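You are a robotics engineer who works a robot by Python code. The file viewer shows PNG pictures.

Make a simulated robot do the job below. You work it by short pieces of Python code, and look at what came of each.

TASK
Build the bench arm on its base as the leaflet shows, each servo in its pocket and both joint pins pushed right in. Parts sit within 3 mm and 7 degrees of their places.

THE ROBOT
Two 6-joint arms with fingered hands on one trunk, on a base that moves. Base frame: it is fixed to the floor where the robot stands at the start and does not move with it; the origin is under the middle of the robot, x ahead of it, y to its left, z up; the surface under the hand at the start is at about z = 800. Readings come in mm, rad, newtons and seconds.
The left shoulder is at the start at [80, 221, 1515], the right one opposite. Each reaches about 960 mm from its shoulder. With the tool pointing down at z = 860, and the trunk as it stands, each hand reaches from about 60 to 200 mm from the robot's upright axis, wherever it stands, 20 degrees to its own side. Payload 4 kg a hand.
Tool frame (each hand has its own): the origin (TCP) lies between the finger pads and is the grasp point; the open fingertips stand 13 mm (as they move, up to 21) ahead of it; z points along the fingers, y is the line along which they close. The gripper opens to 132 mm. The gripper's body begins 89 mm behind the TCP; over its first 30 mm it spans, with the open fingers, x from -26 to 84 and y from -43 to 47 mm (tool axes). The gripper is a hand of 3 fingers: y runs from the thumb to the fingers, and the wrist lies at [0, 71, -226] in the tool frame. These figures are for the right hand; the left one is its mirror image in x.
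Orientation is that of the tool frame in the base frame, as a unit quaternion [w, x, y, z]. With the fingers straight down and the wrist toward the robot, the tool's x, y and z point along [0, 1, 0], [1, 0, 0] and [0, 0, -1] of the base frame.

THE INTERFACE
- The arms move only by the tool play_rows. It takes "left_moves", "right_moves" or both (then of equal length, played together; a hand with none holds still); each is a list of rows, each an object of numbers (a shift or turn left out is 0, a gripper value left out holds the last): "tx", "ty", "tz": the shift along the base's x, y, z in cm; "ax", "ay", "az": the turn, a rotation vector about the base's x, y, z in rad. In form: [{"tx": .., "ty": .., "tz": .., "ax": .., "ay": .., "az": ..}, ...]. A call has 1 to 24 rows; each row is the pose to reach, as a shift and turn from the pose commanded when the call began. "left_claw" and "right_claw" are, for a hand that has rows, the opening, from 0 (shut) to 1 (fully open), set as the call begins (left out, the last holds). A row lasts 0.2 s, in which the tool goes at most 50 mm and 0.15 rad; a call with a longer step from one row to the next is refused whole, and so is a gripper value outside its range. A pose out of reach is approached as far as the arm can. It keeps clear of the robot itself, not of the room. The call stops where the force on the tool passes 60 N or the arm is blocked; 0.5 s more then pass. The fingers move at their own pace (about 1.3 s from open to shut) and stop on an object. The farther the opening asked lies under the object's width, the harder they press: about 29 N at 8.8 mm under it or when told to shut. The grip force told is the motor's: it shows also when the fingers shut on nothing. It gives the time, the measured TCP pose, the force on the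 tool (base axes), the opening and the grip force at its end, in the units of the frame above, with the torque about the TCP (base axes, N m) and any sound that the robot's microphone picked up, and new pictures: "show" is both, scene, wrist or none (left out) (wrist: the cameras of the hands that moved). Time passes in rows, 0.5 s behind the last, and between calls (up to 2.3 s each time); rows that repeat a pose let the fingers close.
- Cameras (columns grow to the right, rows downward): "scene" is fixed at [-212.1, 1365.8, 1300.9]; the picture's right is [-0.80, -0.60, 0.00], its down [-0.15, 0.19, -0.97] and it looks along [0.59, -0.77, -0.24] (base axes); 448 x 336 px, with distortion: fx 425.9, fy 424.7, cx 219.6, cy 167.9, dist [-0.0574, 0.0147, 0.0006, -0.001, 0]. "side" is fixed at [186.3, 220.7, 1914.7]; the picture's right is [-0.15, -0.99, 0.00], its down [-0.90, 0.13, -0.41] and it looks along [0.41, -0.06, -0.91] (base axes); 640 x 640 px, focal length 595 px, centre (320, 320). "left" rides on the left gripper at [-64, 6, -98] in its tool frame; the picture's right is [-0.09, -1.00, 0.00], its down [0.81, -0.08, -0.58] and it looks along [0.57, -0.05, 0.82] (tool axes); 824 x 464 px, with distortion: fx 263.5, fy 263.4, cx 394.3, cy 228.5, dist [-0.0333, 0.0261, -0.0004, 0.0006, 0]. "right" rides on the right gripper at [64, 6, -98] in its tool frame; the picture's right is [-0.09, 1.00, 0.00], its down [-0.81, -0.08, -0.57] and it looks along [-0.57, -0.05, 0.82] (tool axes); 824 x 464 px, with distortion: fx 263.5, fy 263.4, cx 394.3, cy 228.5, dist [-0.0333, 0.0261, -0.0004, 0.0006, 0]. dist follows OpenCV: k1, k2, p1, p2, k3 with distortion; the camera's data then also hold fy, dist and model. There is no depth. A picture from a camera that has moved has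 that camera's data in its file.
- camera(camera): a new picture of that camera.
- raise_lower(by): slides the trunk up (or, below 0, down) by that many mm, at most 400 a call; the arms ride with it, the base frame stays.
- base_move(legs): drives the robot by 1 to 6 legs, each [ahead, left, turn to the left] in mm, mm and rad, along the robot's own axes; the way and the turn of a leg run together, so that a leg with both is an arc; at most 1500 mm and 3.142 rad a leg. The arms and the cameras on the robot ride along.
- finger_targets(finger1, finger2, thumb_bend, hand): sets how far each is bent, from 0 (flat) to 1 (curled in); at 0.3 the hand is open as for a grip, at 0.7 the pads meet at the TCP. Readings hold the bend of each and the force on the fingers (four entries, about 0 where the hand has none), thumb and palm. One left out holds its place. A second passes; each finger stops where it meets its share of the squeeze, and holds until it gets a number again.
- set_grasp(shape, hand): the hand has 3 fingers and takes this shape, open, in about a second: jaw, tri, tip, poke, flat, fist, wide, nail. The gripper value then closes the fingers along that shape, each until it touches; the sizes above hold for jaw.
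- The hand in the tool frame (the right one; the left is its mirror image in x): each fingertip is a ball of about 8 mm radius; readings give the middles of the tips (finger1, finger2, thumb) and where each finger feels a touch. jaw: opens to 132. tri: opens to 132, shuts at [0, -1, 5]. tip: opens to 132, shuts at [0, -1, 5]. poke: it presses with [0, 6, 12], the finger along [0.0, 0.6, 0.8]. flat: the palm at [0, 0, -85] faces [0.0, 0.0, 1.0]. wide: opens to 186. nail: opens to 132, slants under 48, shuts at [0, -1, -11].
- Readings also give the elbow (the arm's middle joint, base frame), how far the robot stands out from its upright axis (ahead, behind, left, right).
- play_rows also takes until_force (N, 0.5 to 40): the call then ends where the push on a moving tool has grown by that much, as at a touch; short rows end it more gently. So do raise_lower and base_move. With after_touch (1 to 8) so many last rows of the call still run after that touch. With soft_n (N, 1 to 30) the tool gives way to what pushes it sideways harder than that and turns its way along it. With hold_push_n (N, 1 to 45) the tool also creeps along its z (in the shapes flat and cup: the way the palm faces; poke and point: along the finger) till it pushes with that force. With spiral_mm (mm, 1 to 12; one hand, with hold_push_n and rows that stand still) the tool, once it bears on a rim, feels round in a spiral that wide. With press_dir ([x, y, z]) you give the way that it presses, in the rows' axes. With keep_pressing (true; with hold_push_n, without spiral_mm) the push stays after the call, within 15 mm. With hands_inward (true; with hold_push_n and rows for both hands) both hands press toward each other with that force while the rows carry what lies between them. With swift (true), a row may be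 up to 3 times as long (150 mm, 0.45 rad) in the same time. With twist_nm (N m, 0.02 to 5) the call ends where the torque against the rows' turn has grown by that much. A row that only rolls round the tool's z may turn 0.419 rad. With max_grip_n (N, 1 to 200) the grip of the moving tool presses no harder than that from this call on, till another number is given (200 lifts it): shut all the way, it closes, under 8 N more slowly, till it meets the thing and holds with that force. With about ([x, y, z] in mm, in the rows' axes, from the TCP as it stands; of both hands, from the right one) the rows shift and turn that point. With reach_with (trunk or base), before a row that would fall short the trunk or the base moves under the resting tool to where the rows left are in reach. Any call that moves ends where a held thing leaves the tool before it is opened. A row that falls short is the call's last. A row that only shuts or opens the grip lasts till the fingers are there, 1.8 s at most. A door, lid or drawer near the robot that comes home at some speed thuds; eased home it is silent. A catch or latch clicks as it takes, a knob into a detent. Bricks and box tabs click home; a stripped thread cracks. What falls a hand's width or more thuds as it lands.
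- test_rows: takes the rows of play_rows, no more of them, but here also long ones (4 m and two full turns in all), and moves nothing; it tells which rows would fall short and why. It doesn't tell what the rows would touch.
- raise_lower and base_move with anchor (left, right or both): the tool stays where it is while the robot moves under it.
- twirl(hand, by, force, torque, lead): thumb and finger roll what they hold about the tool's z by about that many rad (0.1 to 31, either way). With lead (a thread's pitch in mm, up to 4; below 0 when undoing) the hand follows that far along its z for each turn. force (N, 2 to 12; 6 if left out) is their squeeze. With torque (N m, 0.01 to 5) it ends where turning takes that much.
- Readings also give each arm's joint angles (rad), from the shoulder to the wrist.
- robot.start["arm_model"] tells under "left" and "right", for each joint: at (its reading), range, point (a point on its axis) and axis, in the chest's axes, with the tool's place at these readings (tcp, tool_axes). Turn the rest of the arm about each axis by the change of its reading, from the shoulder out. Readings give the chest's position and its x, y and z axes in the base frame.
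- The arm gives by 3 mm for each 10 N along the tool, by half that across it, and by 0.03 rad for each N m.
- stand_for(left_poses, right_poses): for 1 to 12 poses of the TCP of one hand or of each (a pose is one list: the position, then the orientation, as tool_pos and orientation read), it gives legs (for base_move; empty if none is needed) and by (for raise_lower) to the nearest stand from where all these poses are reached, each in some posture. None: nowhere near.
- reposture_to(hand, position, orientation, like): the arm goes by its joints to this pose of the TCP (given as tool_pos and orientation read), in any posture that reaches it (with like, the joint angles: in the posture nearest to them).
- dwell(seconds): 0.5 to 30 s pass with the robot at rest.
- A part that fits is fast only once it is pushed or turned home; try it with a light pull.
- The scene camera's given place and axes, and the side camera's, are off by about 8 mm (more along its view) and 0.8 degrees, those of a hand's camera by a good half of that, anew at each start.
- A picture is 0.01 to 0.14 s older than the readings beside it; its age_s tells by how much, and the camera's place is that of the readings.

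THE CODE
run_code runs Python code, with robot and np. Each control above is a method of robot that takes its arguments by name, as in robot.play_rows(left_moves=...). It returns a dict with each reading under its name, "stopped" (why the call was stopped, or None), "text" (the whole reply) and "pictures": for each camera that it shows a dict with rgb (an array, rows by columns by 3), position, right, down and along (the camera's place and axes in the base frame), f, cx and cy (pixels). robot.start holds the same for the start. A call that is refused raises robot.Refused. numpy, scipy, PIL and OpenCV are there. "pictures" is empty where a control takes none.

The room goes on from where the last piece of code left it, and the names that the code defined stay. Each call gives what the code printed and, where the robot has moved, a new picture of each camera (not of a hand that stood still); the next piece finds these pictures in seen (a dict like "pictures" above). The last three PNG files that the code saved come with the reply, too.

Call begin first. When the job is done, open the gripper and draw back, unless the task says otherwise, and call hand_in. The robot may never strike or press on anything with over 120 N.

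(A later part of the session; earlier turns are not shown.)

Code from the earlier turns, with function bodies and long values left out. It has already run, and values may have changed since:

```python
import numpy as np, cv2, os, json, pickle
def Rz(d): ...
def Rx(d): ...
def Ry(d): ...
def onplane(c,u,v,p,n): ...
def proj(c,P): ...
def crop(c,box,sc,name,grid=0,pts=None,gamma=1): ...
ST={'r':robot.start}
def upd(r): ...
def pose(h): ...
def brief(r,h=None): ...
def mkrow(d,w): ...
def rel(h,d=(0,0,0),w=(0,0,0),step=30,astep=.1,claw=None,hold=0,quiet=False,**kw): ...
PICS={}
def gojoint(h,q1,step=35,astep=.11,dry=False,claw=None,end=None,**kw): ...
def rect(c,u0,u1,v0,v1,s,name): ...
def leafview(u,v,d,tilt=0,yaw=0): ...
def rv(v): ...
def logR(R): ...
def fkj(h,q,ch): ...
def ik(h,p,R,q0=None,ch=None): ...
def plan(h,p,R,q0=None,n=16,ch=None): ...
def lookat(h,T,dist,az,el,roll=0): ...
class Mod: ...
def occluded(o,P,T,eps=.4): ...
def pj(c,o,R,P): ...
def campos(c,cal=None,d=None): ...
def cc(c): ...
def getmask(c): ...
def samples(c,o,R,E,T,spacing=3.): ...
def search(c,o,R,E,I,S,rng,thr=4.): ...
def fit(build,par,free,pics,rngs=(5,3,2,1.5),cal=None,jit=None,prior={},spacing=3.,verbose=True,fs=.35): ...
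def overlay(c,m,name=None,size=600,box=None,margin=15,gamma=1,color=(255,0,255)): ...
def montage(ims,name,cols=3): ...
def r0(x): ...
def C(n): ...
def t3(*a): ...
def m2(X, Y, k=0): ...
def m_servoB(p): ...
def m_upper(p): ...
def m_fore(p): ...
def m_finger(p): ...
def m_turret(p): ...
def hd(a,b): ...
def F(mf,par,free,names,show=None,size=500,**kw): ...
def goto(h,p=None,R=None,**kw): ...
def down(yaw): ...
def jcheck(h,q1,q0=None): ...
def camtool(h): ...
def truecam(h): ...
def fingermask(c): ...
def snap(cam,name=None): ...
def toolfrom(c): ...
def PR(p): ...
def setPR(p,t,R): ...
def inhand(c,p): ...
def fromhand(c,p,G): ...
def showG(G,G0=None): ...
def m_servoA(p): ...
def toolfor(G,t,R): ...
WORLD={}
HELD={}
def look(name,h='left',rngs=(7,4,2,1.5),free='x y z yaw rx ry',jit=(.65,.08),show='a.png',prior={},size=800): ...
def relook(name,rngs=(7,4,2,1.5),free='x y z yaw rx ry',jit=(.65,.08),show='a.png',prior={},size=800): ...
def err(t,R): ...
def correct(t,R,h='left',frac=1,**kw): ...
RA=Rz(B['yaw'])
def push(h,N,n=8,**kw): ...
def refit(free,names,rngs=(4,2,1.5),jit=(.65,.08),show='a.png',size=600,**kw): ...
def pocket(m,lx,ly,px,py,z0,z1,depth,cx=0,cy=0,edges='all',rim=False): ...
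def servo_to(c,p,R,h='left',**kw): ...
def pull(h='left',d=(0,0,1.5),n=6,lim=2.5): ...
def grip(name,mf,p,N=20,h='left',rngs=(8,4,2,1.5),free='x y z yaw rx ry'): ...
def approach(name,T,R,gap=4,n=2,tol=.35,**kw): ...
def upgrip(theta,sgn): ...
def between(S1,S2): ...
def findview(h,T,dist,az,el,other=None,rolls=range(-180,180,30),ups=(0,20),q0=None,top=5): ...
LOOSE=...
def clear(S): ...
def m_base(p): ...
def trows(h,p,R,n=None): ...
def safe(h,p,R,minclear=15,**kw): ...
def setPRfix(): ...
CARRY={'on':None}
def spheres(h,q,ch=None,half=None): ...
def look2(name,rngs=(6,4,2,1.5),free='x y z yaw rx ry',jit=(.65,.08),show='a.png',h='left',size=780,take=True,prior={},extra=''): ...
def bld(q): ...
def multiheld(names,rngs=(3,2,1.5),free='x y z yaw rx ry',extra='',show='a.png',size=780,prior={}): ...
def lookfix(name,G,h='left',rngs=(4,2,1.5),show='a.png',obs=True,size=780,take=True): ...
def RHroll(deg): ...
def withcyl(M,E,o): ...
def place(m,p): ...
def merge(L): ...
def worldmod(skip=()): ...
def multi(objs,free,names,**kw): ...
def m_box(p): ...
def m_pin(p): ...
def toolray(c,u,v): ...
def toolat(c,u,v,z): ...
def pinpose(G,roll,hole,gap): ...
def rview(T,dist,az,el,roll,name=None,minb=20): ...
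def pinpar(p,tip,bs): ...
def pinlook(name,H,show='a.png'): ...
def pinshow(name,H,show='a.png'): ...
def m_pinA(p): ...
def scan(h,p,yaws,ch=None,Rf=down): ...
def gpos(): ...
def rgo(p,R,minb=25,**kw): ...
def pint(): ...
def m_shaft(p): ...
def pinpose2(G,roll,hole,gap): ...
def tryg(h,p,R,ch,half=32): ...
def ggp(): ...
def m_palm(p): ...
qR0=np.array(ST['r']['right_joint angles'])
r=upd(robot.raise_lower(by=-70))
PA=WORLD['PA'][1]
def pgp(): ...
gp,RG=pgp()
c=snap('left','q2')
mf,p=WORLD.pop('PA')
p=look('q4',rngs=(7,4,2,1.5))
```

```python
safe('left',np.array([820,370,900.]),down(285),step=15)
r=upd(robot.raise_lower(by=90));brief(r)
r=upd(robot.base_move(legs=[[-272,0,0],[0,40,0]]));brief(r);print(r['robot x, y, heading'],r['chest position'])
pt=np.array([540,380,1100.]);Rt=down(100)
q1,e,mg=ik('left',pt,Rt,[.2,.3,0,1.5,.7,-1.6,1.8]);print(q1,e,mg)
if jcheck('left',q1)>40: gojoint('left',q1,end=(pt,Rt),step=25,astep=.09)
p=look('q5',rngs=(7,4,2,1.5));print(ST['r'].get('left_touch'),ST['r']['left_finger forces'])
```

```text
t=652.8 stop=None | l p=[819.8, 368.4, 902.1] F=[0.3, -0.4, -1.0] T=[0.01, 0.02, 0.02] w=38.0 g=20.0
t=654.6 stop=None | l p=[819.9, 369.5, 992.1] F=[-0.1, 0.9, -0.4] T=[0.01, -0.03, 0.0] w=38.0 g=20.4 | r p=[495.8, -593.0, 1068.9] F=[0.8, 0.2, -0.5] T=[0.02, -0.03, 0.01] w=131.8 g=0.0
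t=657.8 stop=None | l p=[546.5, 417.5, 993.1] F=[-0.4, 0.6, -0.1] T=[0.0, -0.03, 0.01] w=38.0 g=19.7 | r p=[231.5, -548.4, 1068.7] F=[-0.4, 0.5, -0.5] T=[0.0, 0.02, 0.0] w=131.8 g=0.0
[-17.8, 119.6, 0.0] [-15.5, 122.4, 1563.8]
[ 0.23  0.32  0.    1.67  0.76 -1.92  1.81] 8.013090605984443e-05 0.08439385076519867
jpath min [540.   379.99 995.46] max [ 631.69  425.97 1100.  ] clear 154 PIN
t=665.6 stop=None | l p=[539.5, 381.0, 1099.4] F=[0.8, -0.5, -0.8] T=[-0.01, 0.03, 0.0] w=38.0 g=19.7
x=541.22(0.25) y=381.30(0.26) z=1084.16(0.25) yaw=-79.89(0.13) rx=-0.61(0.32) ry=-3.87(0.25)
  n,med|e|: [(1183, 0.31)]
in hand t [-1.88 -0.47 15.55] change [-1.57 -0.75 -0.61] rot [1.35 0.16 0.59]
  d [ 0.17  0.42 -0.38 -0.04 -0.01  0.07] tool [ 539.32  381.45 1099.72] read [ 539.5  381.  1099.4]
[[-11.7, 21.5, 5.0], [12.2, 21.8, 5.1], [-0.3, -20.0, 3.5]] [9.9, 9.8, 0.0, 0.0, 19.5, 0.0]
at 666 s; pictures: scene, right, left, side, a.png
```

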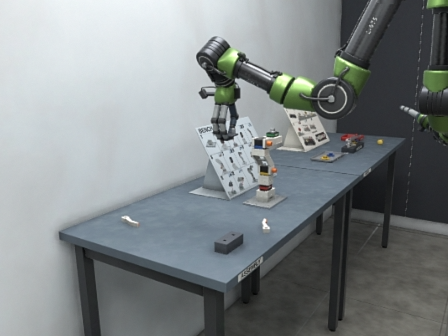

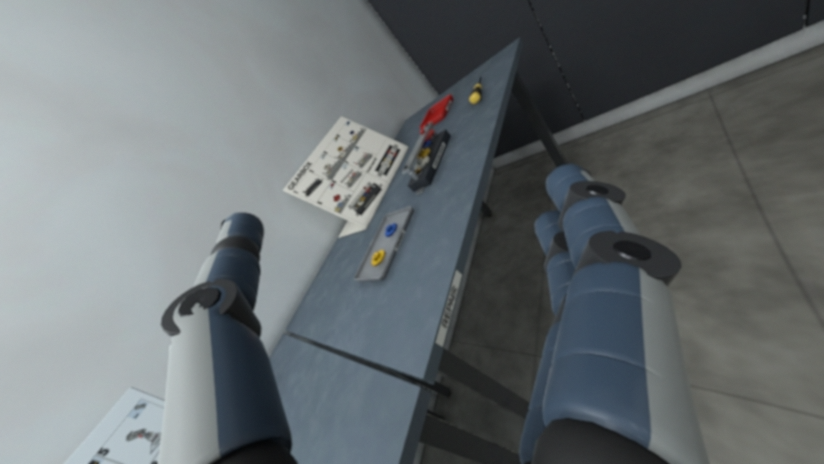

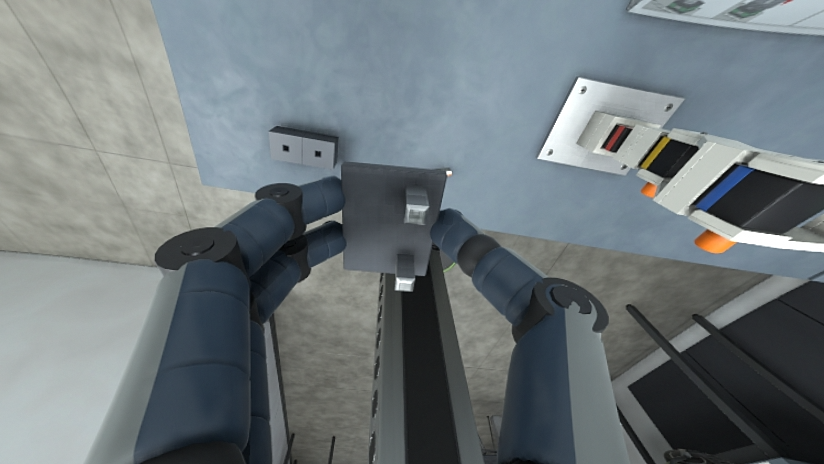

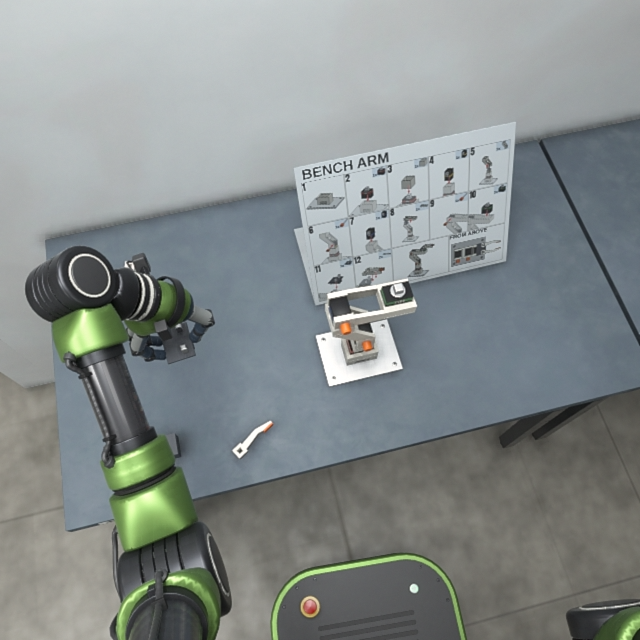

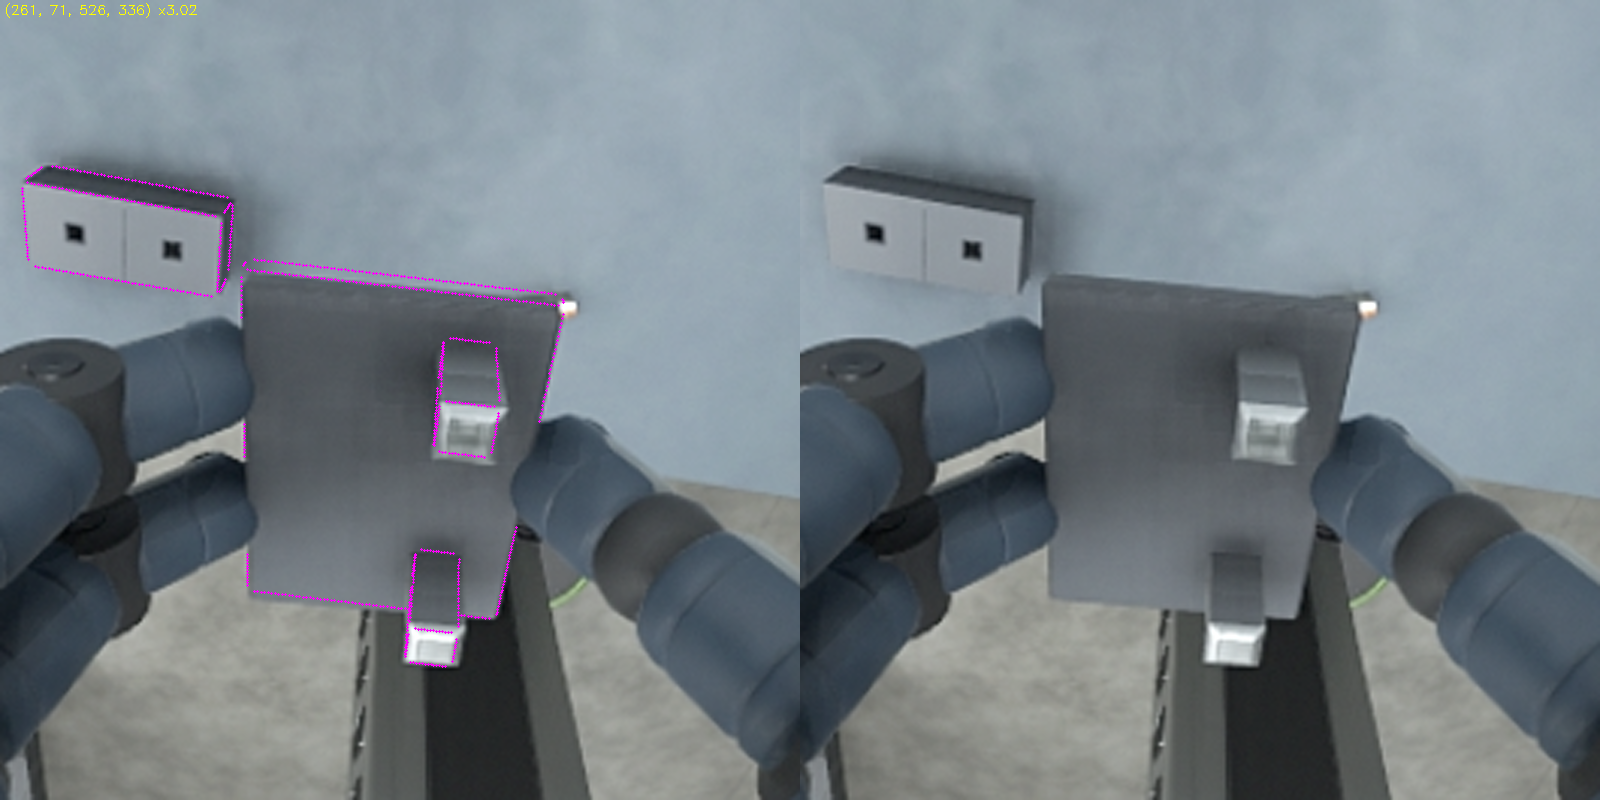

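```python
def m_palm(p):
    m=Mod().box(-p['L']/2,p['L']/2,-p['W']/2,p['W']/2,p['z0'],p['z1'])
    m.cbox(p['bx'],p['by'],0,p['z0'],edges='bv',cx=p['hx'])
    for s in(1,-1): m.cbox(p['s'],p['s'],p['z1'],p['z2'],cx=p['pgx'],cy=s*p['pgy'],edges='vt')
    if p.get('sk'): m.cbox(p['sk'],p['sk'],-.02,-.01,cx=p['sx'],cy=p['sy'],edges='b',solid=False)
    return m
pm=dict(WORLD.get('PA',(0,PA))[1],s=7.9,z2=32.4)
ims=[];pm=F(m_palm,pm,'x y yaw L W z1 s z2 pgx pgy',['q0','q1','q2','s10','s11','s7','s8'],ims,size=400,rngs=(2,1.5),jit=(.65,.08),spacing=2)
DIMP={k:pm[k] for k in 'L W z0 z1 bx by hx s z2 pgx pgy'.split()};DIMP.update(bx=DIMP['L'])
def look3(name,h='left',obs=False,take=True,rngs=(2.5,1.5),show='a.png',free='x y z yaw rx ry',size=780,prior={},wr=(6,3,1.5)):
    o='right' if h=='left' else 'left'
    if take:
        snap(h,name)
        if obs: snap(o,name+'o')
    pics=[PICS[name]]+([PICS[name+'o']] if obs else []);c=pics[0];mf=HELD['mf'];G=HELD['G'];loc=mf(HELD['p'])
    W=worldmod();Wp=merge([W]);Wp.T=Wp.T+place(loc,fromhand(c,HELD['p'],G)).T
    fit(lambda p:Wp,{},[],pics,rngs=wr,jit=(.65,.08),verbose=False)
    p=fromhand(c,HELD['p'],G)
    def build(q):
        M=place(loc,q);M.E=M.E+W.E;M.T=M.T+W.T;return M
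    p=fit(build,p,free.split(),pics,rngs=rngs,jit=(.65,.08),prior=prior)
    G1=inhand(c,p);showG(G1,G);HELD.update(p=p,G=G1,c=c)
    if show:
        ims=[]
        for k in pics:
            o_,R=campos(k); uv=pj(k,o_,R,place(loc,p).arr()[0].reshape(-1,3)); ct=(uv.min(0)+uv.max(0))/2; w=int(min(464,max(uv.max(0)-uv.min(0))+80))
            x0=int(np.clip(ct[0]-w/2,0,824-w));y0=int(np.clip(ct[1]-w/2,0,464-w))
            ims.append(overlay(k,build(p),box=(x0,y0,x0+w,y0+w),size=size,gamma=.7))
        montage(ims,show)
    return p
HELD['mf']=m_palm;HELD['p'].update(DIMP)
HELD['G']=(np.array([-.3,.28,16.16]),toolfrom(PICS['q4'])[1].T@(Rz(121.11)@Ry(-2.38)@Rx(-.35)))
look3('q4',take=False,show=None);look3('q5',take=False,show='a.png')
qr=qR0.copy();qr[0]=.45
pl=np.array([450,130,1160.]);Rl=rv([np.radians(-25),0,0])@down(110);print(Rl[:,2],plan('left',pl,Rl))
ql=plan('left',pl,Rl)[0];SL=[spheres('left',ql)]
for az,el in((265,-25),(250,-30),(265,-40)):
    print(az,el);V=findview('right',pl+Rl[:,2]*14,170,az,el,other=SL,q0=qR0,rolls=range(30,135,15),top=3)
```

```text
x=850.40(0.31) y=351.61(0.28) yaw=121.15(0.09) L=41.24(0.11) W=55.71(0.18) z1=16.12(0.18) s=7.11(0.07) z2=32.65(0.19) pgx=8.77(0.06) pgy=18.07(0.07)
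  n,med|e|: [(223, 0.23), (209, 0.38), (303, 0.28), (221, 0.31), (171, 0.18), (199, 0.21), (137, 0.22)]
x=849.30(0.69) y=350.94(0.70) z=836.86(0.70) yaw=120.84(0.18) rx=0.44(0.24) ry=-2.07(0.33)
  n,med|e|: [(199, 0.2)]
in hand t [-0.05  0.04 16.73] change [ 0.25 -0.24  0.57] rot [-0.32 -0.79  0.24]
x=539.53(0.22) y=381.38(0.27) z=1083.29(0.26) yaw=-79.60(0.14) rx=0.38(0.27) ry=-1.47(0.28)
  n,med|e|: [(1181, 0.29)]
in hand t [-0.23 -0.08 16.42] change [-0.18 -0.13 -0.32] rot [-0.73 -0.02  0.02]
[ 0.   -0.42 -0.91] (array([-0.15,  0.05,  0.  ,  2.06,  0.98, -1.5 ,  2.39]), {'err': 0.0, 'margin': 0.09, 'j5': np.float64(1.5), 'dj': np.float64(0.04), 'clear': (112, 'tower')})
265 -25
(120, 20, 0.21, 119, 55, array([ 0.04, -0.21,  0.  ,  1.36,  2.66, -1.46,  1.51]), array([ 411.61,   65.76, 1137.6 ]))
(105, 20, 0.15, 119, 55, array([-0.  , -0.15,  0.  ,  1.21,  2.71, -1.68,  1.24]), array([ 408.65,   69.9 , 1129.29]))
(120, 0, 0.11, 107, 40, array([-0.08, -0.31,  0.  ,  1.54,  2.75, -1.07,  1.2 ]), array([ 447.29,   76.67, 1122.08]))
250 -30
265 -40
at 666 s; pictures: a.png
```

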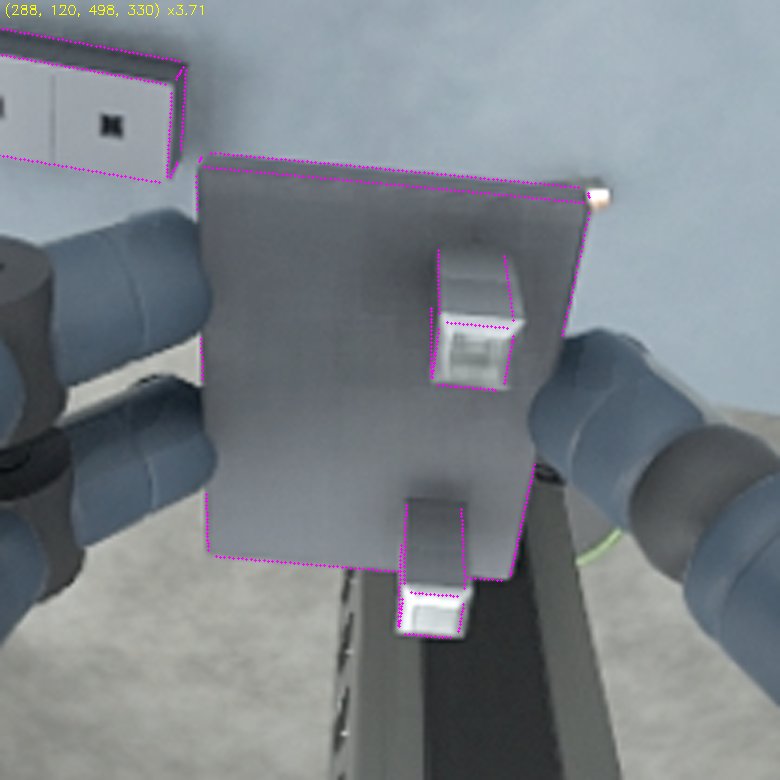

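```python
pl=np.array([450,150,1150.]);Rl=rv([np.radians(-45),0,0])@down(110);print(Rl[:,2],plan('left',pl,Rl))
ql=plan('left',pl,Rl)[0];SL=[spheres('left',ql)]
V=findview('right',pl+Rl[:,2]*14,165,268,-18,other=SL,q0=qR0,rolls=range(90,150,15),top=3)
safe('left',pl,Rl,step=20,hold=1)
qv=V[0][6];jcheck('right',qv)
q0=np.array(ST['r']['right_joint angles']);print(min(between(spheres('right',q0+(qv-q0)*i/20),SL[0]) for i in range(21)))
```

```text
[ 0.   -0.71 -0.71] (array([ 0.04, -0.02,  0.  ,  1.92,  1.41, -1.44,  2.17]), {'err': 0.0, 'margin': 0.09, 'j5': np.float64(1.44), 'dj': np.float64(0.05), 'clear': (115, 'tower')})
(135, 20, 0.47, 111, 53, array([ 0.07, -0.25,  0.  ,  1.56,  2.39, -1.19,  1.86]), array([ 420.34,   81.21, 1147.1 ]))
(135, 0, 0.53, 115, 43, array([-0.04, -0.33,  0.  ,  1.73,  2.33, -0.8 ,  1.67]), array([ 449.07,   94.75, 1122.13]))
(120, 20, 0.35, 111, 55, array([ 0.04, -0.22,  0.  ,  1.44,  2.52, -1.39,  1.56]), array([ 414.86,   83.87, 1139.49]))
t=669.5 stop=None | l p=[450.7, 147.5, 1151.2] F=[0.6, -0.9, -0.4] T=[0.0, 0.05, -0.02] w=38.0 g=20.3
jpath min [ 227.97 -550.61 1061.89] max [ 494.14   81.03 1147.55] clear 100 tower
53.26123707480272
at 669 s; pictures: scene, left, side
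```

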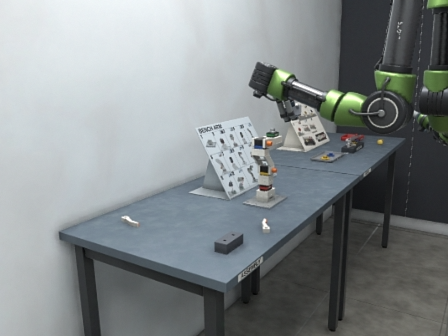

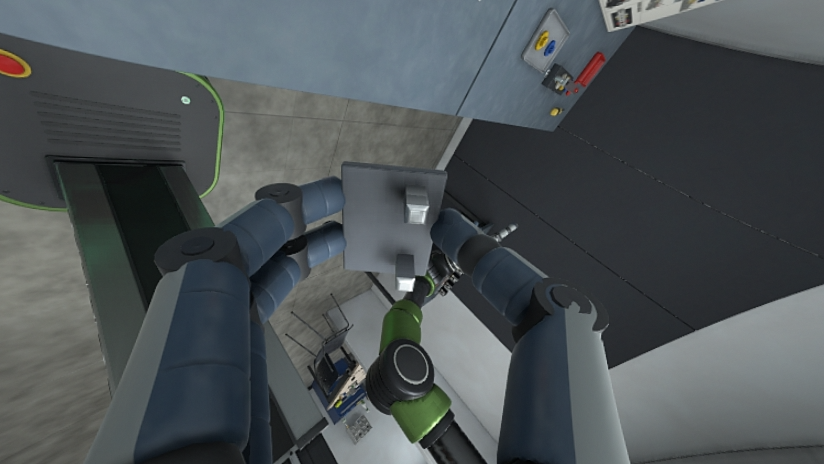

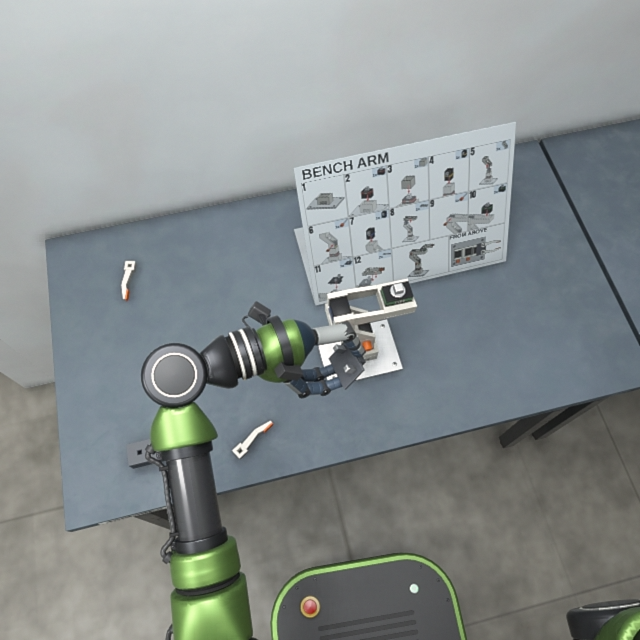

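```python
gojoint('right',qv,end=(V[0][7],V[0][8]),step=30)
rel('right',hold=2,quiet=True)
c=snap('left','q6');k=snap('right','q6o')
p=fromhand(c,HELD['p'],HELD['G']);t,R=PR(p)
ct=proj(cc(k),[t])[0].round().astype(int);w=150;box=(ct[0]-w//2,ct[1]-w//2,ct[0]+w//2,ct[1]+w//2)
montage([overlay(k,place(m_palm(p),p),box=box,size=800,gamma=.5),crop(k,box,800/w,None,grid=20,gamma=.45)],'a.png')
```

```text
t=675.6 stop=None | r p=[420.7, 82.5, 1150.8] F=[0.5, -0.5, 0.6] T=[-0.05, -0.02, 0.0] w=131.8 g=0.1
at 676 s; pictures: scene, right, side, a.png
```

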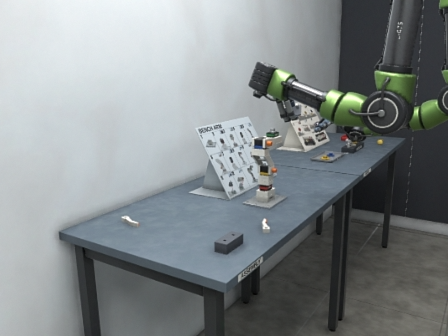

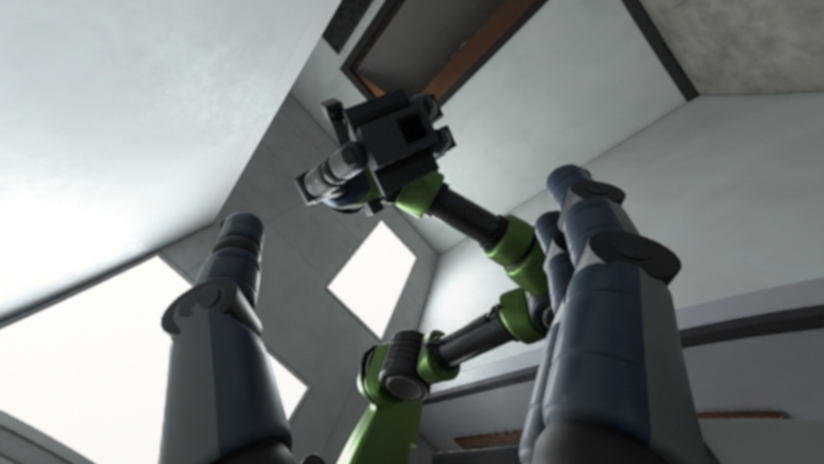

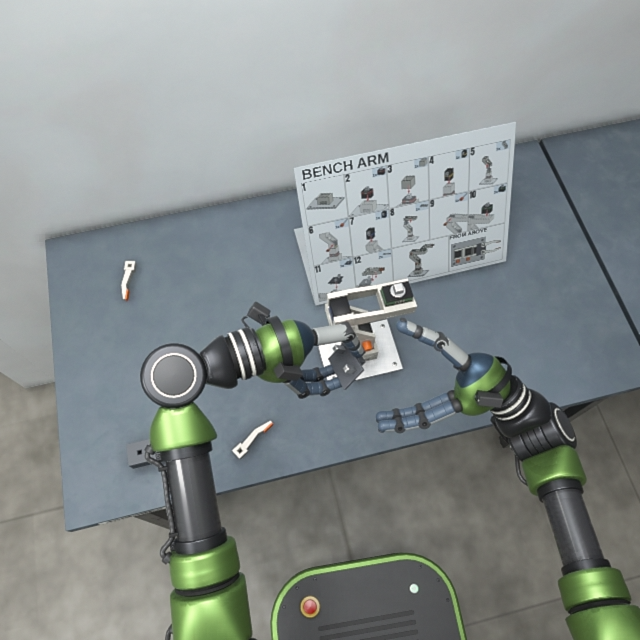

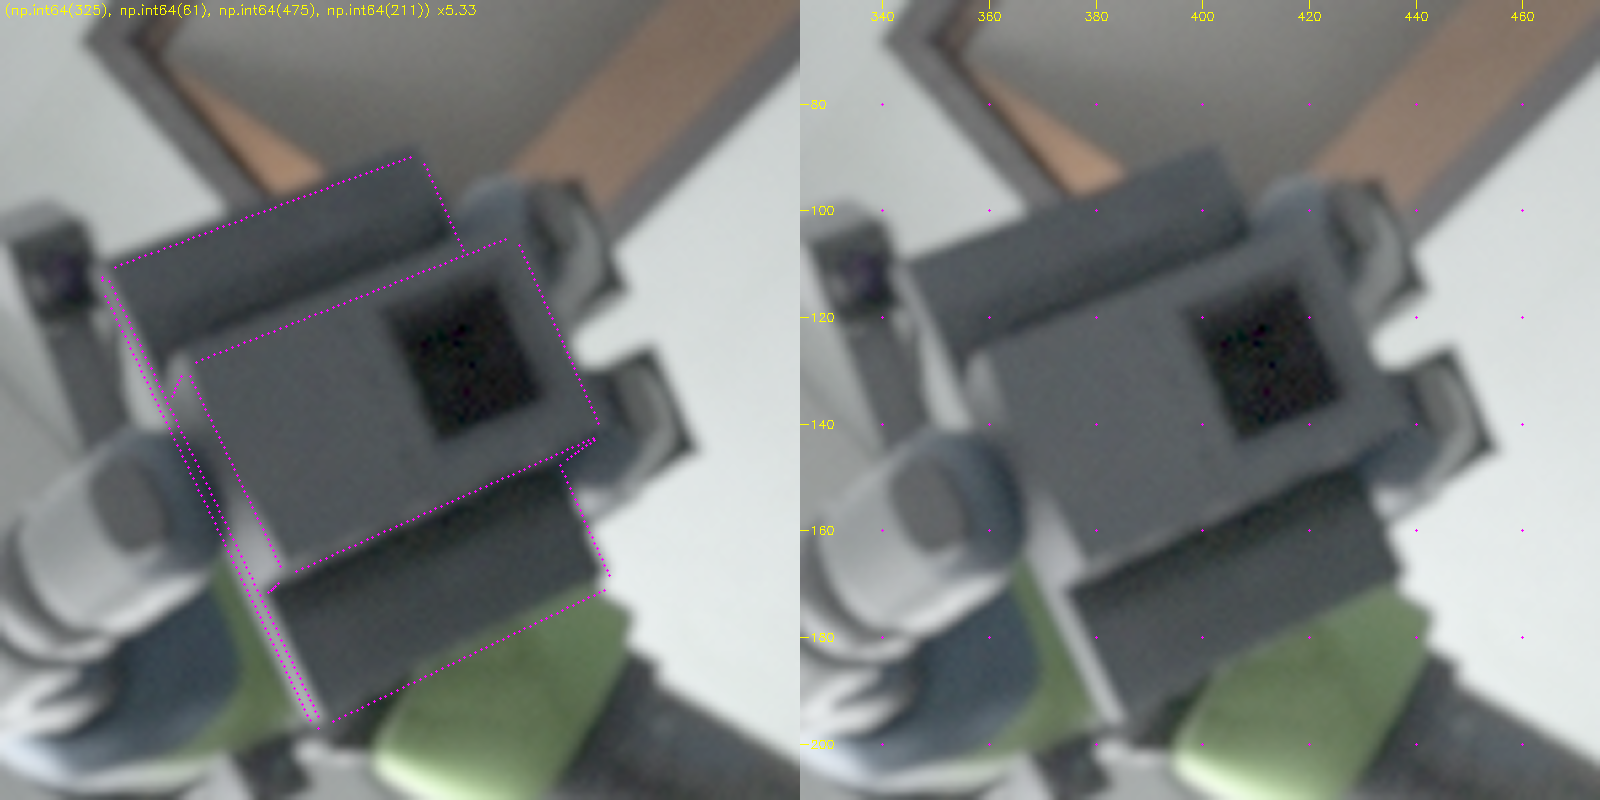

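```python
k['thr']=2.
pk_=dict(p,sk=15,sx=-8.5,sy=0)
pk_=fit(lambda q:place(m_palm(q),q),pk_,'x y z yaw rx ry'.split(),[k],rngs=(4,2.5,1.5),prior=dict(yaw=.7,rx=.7,ry=.7),spacing=2)
pk_=fit(lambda q:place(m_palm(q),q),pk_,'x y z yaw rx ry sk sx sy by'.split(),[k],rngs=(2.5,1.5),prior=dict(yaw=.7,rx=.7,ry=.7),spacing=2)
t,R=PR(pk_)
print([ (R.T@(onplane(cc(k),u,v,t,R[:,2])-t))[:2] for u,v in((397,119),(418,113),(426,135),(406.5,143))])
overlay(k,place(m_palm(pk_),pk_),'a.png',box=box,size=800,gamma=.5);pass
```

```text
x=449.95(0.19) y=138.38(0.56) z=1138.60(0.24) yaw=-61.72(0.40) rx=-19.09(0.47) ry=-43.10(0.38)
  n,med|e|: [(293, 0.46)]
x=449.73(0.15) y=138.18(0.51) z=1138.57(0.22) yaw=-61.96(0.35) rx=-19.38(0.43) ry=-43.05(0.37) sk=14.27(0.52) sx=-8.70(0.32) sy=-0.00(0.41) by=24.94(0.34)
  n,med|e|: [(339, 0.35)]
[array([-2.38,  8.13]), array([-16.37,   6.8 ]), array([-15.24,  -6.79]), array([-1.49, -6.52])]
at 676 s; pictures: a.png
```

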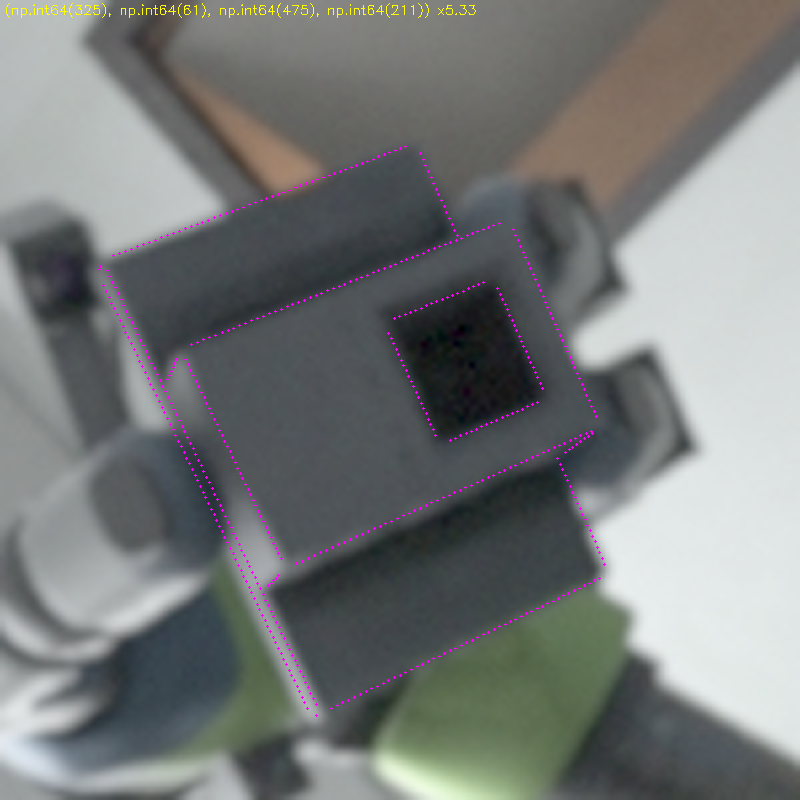

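```python
SX=-8.65
HELD['p'].update(by=24.2)
p,R=pose('right');rgo(p+[0,-130,-30],R)
def ptarget(dz):
    t,R=PR(WORLD['GR'][1]);top=t+R[:,2]*49.9;RT=Rz(-85.5)@Ry(.3)
    return top+RT@np.array([-SX,0,dz]),RT
T,RT=ptarget(35);tp,tR=toolfor(HELD['G'],T,RT);print(tp,plan('left',tp,tR))
safe('left',np.array([520,120,1150.]),tR,step=20)
q=plan('left',tp,tR)[0];print(between(spheres('left',q),spheres('right',ST['r']['right_joint angles'])))
safe('left',tp,tR,step=15,hold=2)
q2=plan('left',*toolfor(HELD['G'],*ptarget(-11)))[0];SL=[spheres('left',q),spheres('left',q2)]
for az in(210,225):
    V=findview('right',T+[0,0,-30],200,az,0,other=SL,rolls=(45,60,75,90,105),top=3)
```

```text
gap to left 61
t=678.1 stop=None | r p=[420.8, -50.0, 1119.6] F=[-0.1, -0.2, 0.4] T=[-0.01, 0.0, -0.02] w=131.8 g=0.1
[ 593.02   22.38 1121.83] (array([-0.45,  0.62,  0.  ,  1.25,  0.58, -1.52,  2.17]), {'err': 0.0, 'margin': 0.48, 'j5': np.float64(1.43), 'dj': np.float64(0.08), 'clear': (33, 'tower')})
t=680.3 stop=None | l p=[519.5, 120.1, 1150.3] F=[0.7, 0.3, 0.0] T=[0.02, 0.0, 0.02] w=38.0 g=19.5
105.52300535539135
t=683.0 stop=None | l p=[593.1, 23.0, 1120.9] F=[-1.0, 0.6, -1.1] T=[0.01, 0.0, -0.01] w=37.1 g=19.7
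(45, 20, 0.47, 49, 75, array([ 0.08, -0.11,  0.  ,  1.08,  2.34, -1.53, -0.32]), array([ 502.72,   -0.31, 1047.83]))
(60, 20, 0.29, 48, 68, array([-0.02, -0.16,  0.  ,  1.16,  2.57, -1.43, -0.18]), array([ 499.58,    5.13, 1055.29]))
(105, 0, 0.31, 44, 29, array([-0.44, -0.25,  0.  ,  1.47, -2.56, -1.06, -0.51]), array([ 521.65,  -20.87, 1073.08]))
(75, 20, 0.41, 49, 58, array([ 0.17, -0.13,  0.  ,  1.17,  2.45, -1.54,  0.35]), array([ 504.41,  -15.54, 1064.11]))
(60, 20, 0.29, 48, 74, array([ 0.23, -0.04,  0.  ,  1.03,  2.29, -1.72,  0.14]), array([ 507.34,  -18.47, 1055.29]))
(90, 20, 0.28, 51, 44, array([ 0.13, -0.21,  0.  ,  1.32,  2.59, -1.33,  0.54]), array([ 503.2 ,  -14.33, 1073.71]))
at 683 s; pictures: scene, right, left, side
```

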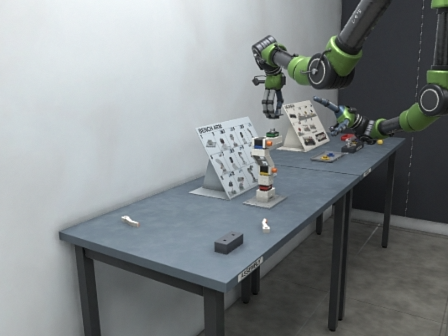

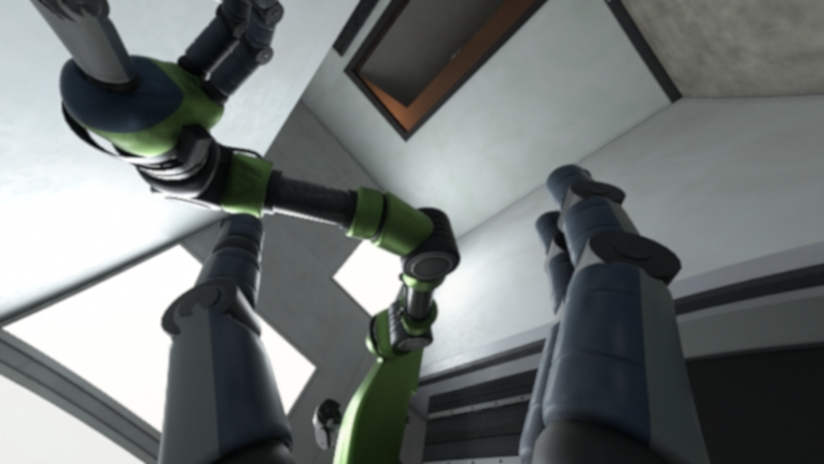

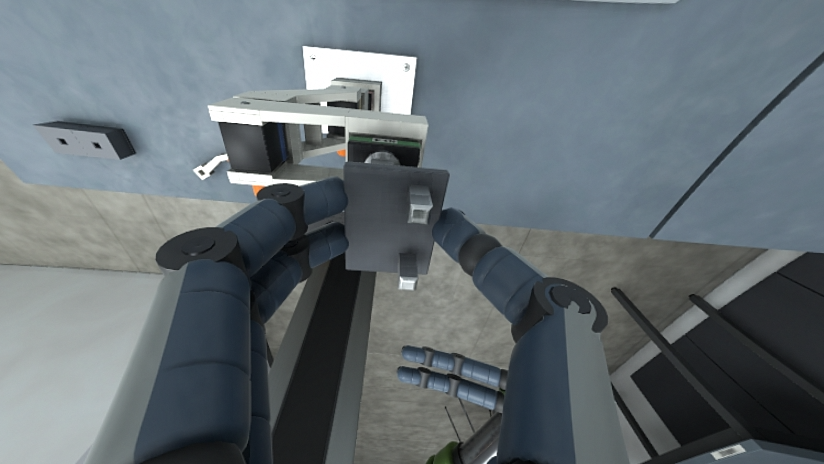

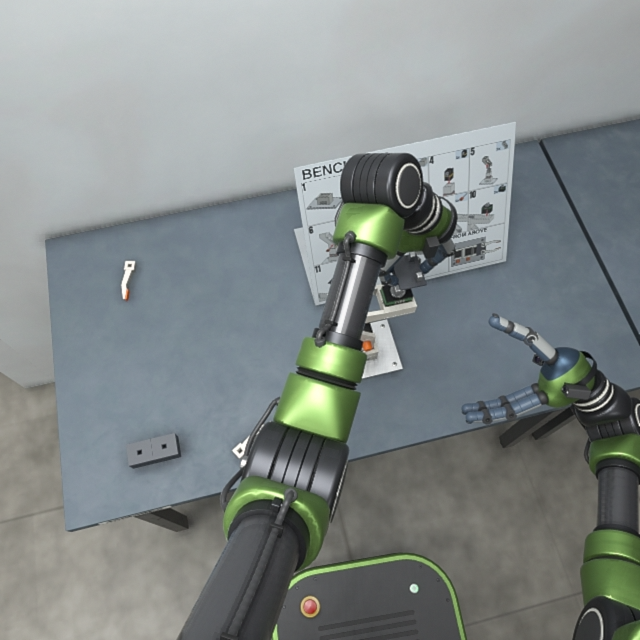

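```python
V=findview('right',T+[0,0,-30],200,255,-3,other=SL,rolls=(75,90,105,120),top=3)
rgo(V[0][7],V[0][8])
p=look3('q7',obs=True,rngs=(4,2.5,1.5));err(*ptarget(0))
```

```text
(105, 20, 0.35, 52, 37, array([ 0.39,  0.13,  0.  ,  0.99,  2.27, -1.66,  1.28]), array([ 534.52,  -54.79, 1078.71]))
(120, 20, 0.58, 59, 27, array([ 0.4 ,  0.06,  0.  ,  1.17,  2.22, -1.42,  1.57]), array([ 537.6 ,  -56.11, 1087.86]))
(120, 0, 0.61, 41, 23, array([ 0.3 , -0.05,  0.  ,  1.35,  2.25, -1.04,  1.35]), array([ 572.86,  -58.16, 1068.24]))
gap to left 35
t=685.7 stop=None | r p=[534.4, -53.0, 1077.3] F=[1.1, -0.5, -1.8] T=[0.03, 0.02, -0.04] w=131.8 g=0.0
x=591.99(0.15) y=23.15(0.16) z=1105.52(0.19) yaw=-85.48(0.17) rx=-1.75(0.24) ry=1.11(0.29)
  n,med|e|: [(1139, 0.3), (1230, 0.33)]
in hand t [ 1.01 -1.29 18.51] change [ 1.23 -1.21  2.1 ] rot [-0.91  1.57  0.12]
  to target: world [  1.06  -0.17 -35.1 ] assembly XYZ [  0.26   1.04 -35.1 ] rot deg (assembly) [ 1.74 -0.82 -0.04]
at 686 s; pictures: scene, right, side, a.png
```

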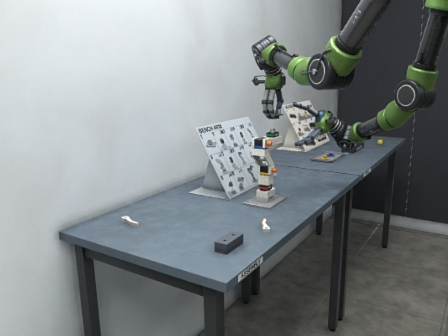

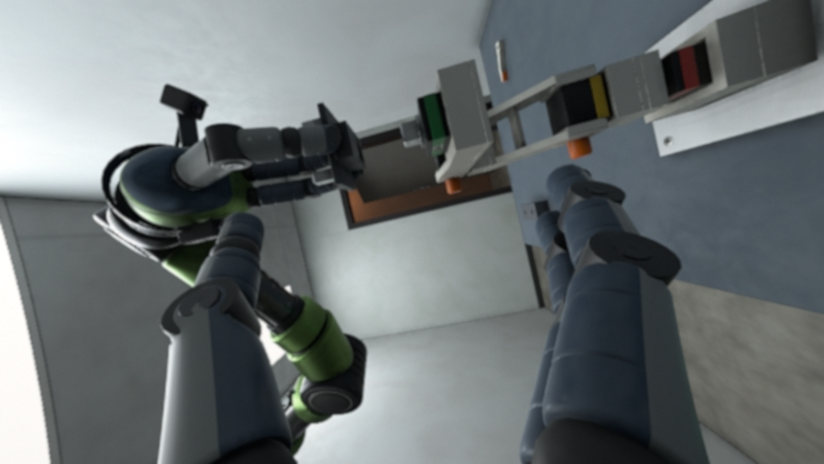

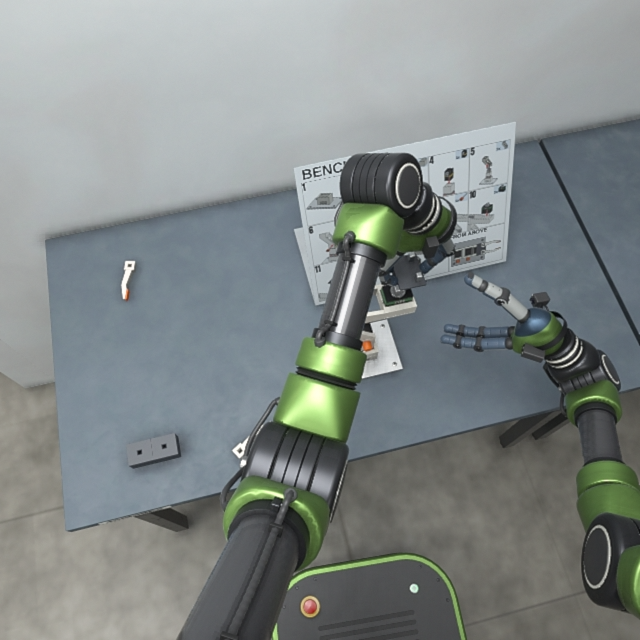

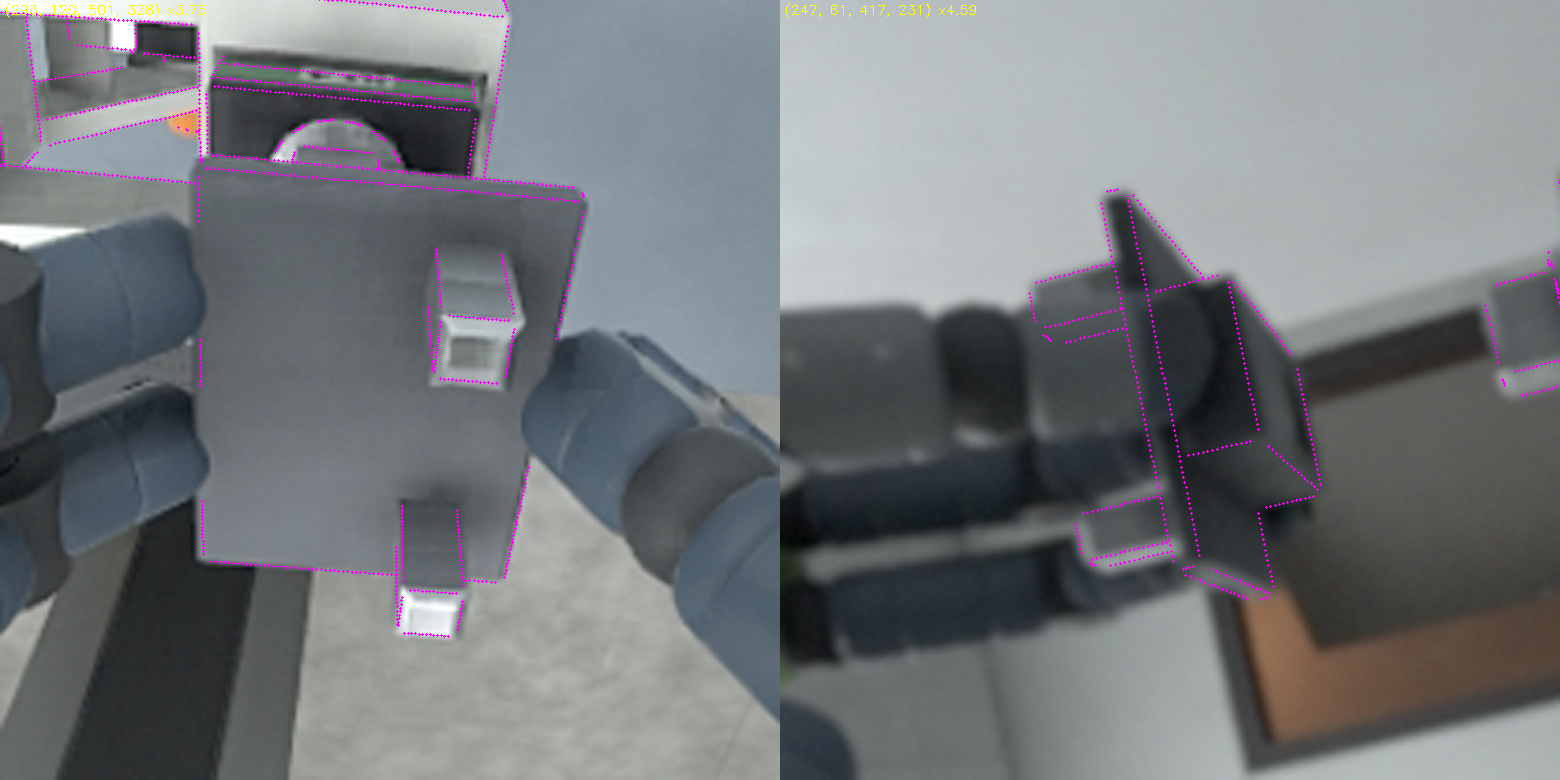

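```python
T,RT=ptarget(4.5)
correct(T,RT,quiet=True)
p=look3('q8',obs=True,rngs=(3,2,1.5));d,w=err(*ptarget(0))
```

```text
to target: world [  1.06  -0.19 -30.6 ] assembly XYZ [  0.29   1.04 -30.6 ] rot deg (assembly) [ 1.74 -0.82 -0.04]
x=593.02(0.13) y=23.70(0.17) z=1075.81(0.15) yaw=-86.08(0.17) rx=0.11(0.23) ry=1.27(0.31)
  n,med|e|: [(1109, 0.29), (1254, 0.35)]
in hand t [ 1.03 -1.22 18.53] change [0.02 0.08 0.02] rot [-0.47 -0.15  0.1 ]
  to target: world [ 0.04 -0.73 -5.39] assembly XYZ [ 0.73 -0.02 -5.39] rot deg (assembly) [-0.13 -0.97  0.58]
at 687 s; pictures: scene, left, side, a.png
```

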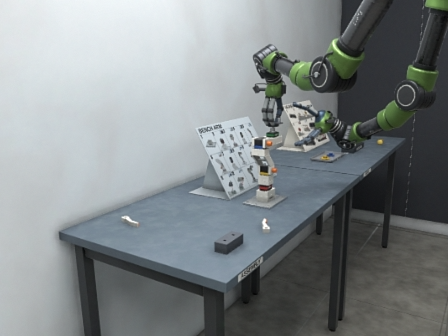

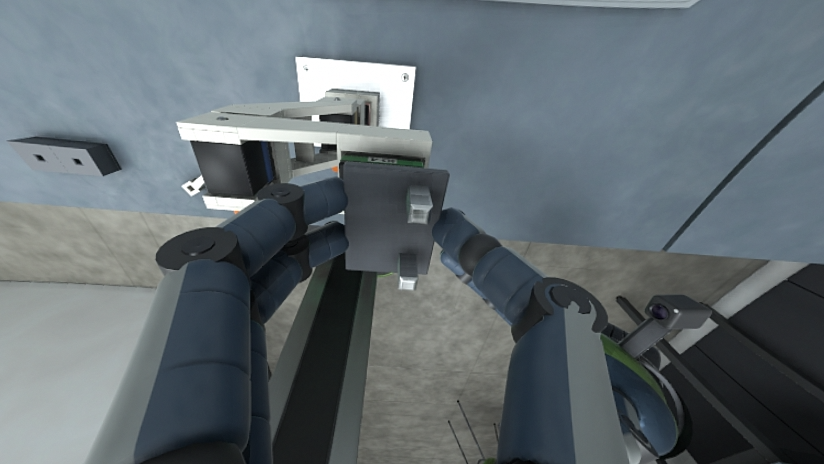

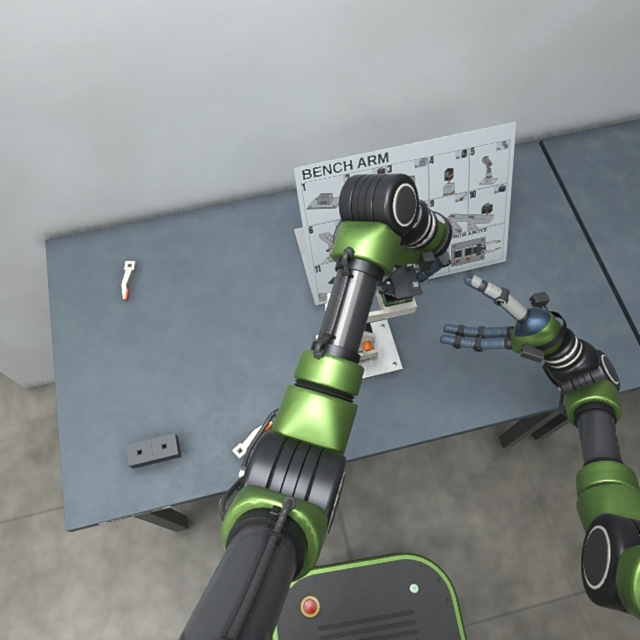

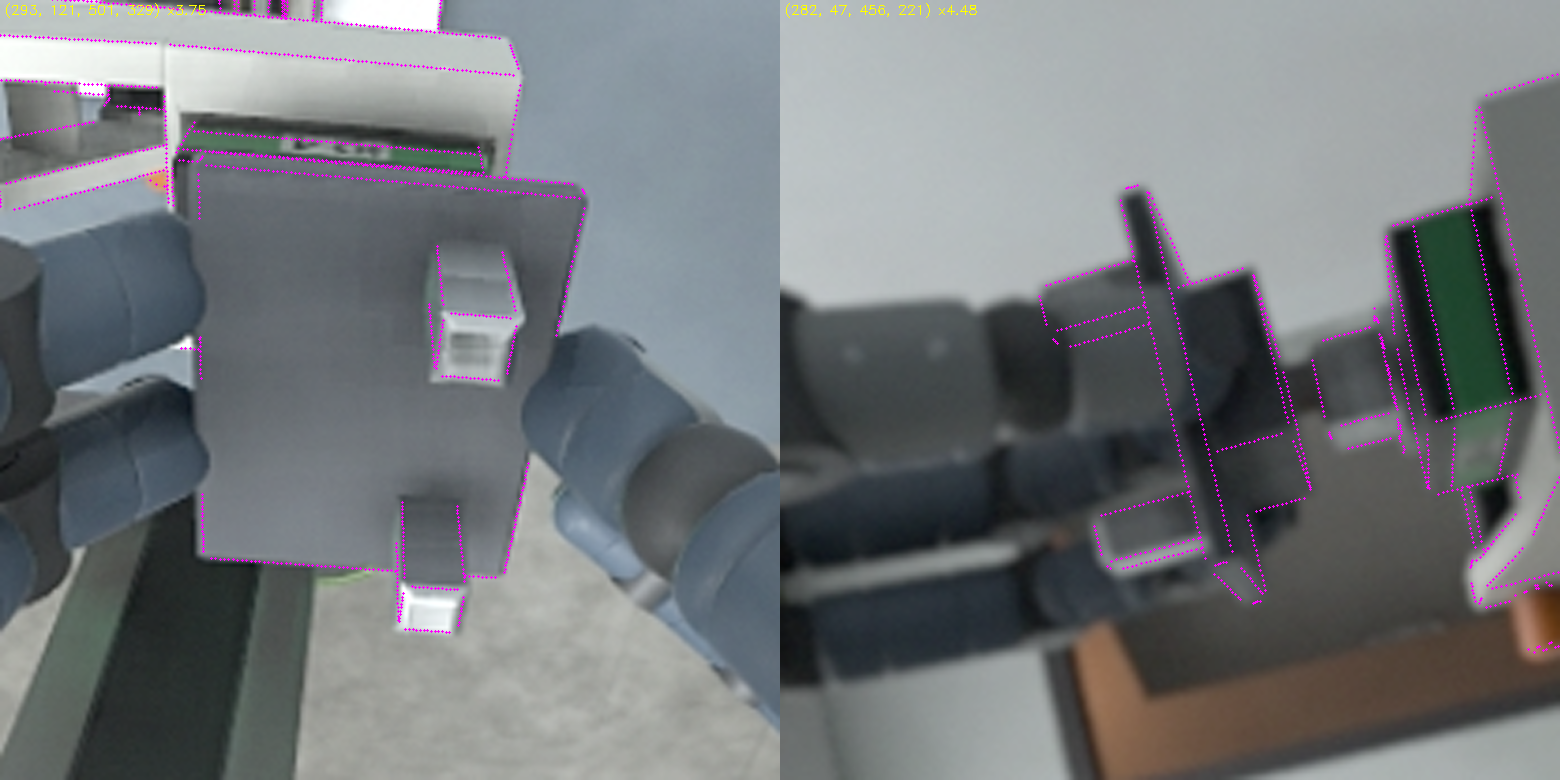

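```python
rel('left',RA@np.array([.85,0,-2]),w=RA@np.radians([0,-.5,.5]),hold=2,quiet=True)
p=look3('q9',obs=True,rngs=(3,2,1.5),show=None);d,w=err(*ptarget(0))
if np.linalg.norm(d[:2])>.6: rel('left',[d[0]*.6,d[1]*.6,0],hold=1,quiet=True)
r=rel('left',[0,0,-17],step=.8,until_force=3);print(r.get('heard'))
p=look3('q10',obs=True,rngs=(3,2,1.5));d,w=err(*ptarget(0))
```

```text
x=592.89(0.12) y=22.40(0.16) z=1072.93(0.14) yaw=-85.60(0.18) rx=0.20(0.21) ry=0.86(0.28)
  n,med|e|: [(1108, 0.28), (1238, 0.33)]
in hand t [ 0.85 -1.15 18.38] change [-0.18  0.07 -0.15] rot [-0.39  0.03  0.38]
  to target: world [ 0.17  0.57 -2.51] assembly XYZ [-0.56  0.22 -2.51] rot deg (assembly) [-0.2  -0.56  0.1 ]
t=690.3 stop=stopped in row 9 (left hand): the force on the tool changed by as much as was asked; the commanded pose now lies on the row's line, as far along as the tool got | l p=[592.3, 22.9, 1085.9] F=[0.0, -2.0, 1.0] T=[0.02, 0.01, 0.02] w=37.8 g=20.4
None
x=593.25(0.13) y=22.94(0.17) z=1069.71(0.15) yaw=-85.47(0.17) rx=-0.17(0.21) ry=1.25(0.32)
  n,med|e|: [(1106, 0.28), (1266, 0.32)]
in hand t [ 0.73 -0.5  17.72] change [-0.12  0.65 -0.66] rot [-0.38  0.38 -0.08]
  to target: world [-0.2   0.04  0.71] assembly XYZ [-0.06 -0.19  0.71] rot deg (assembly) [ 0.16 -0.95 -0.03]
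at 690 s; pictures: scene, left, side, a.png
```

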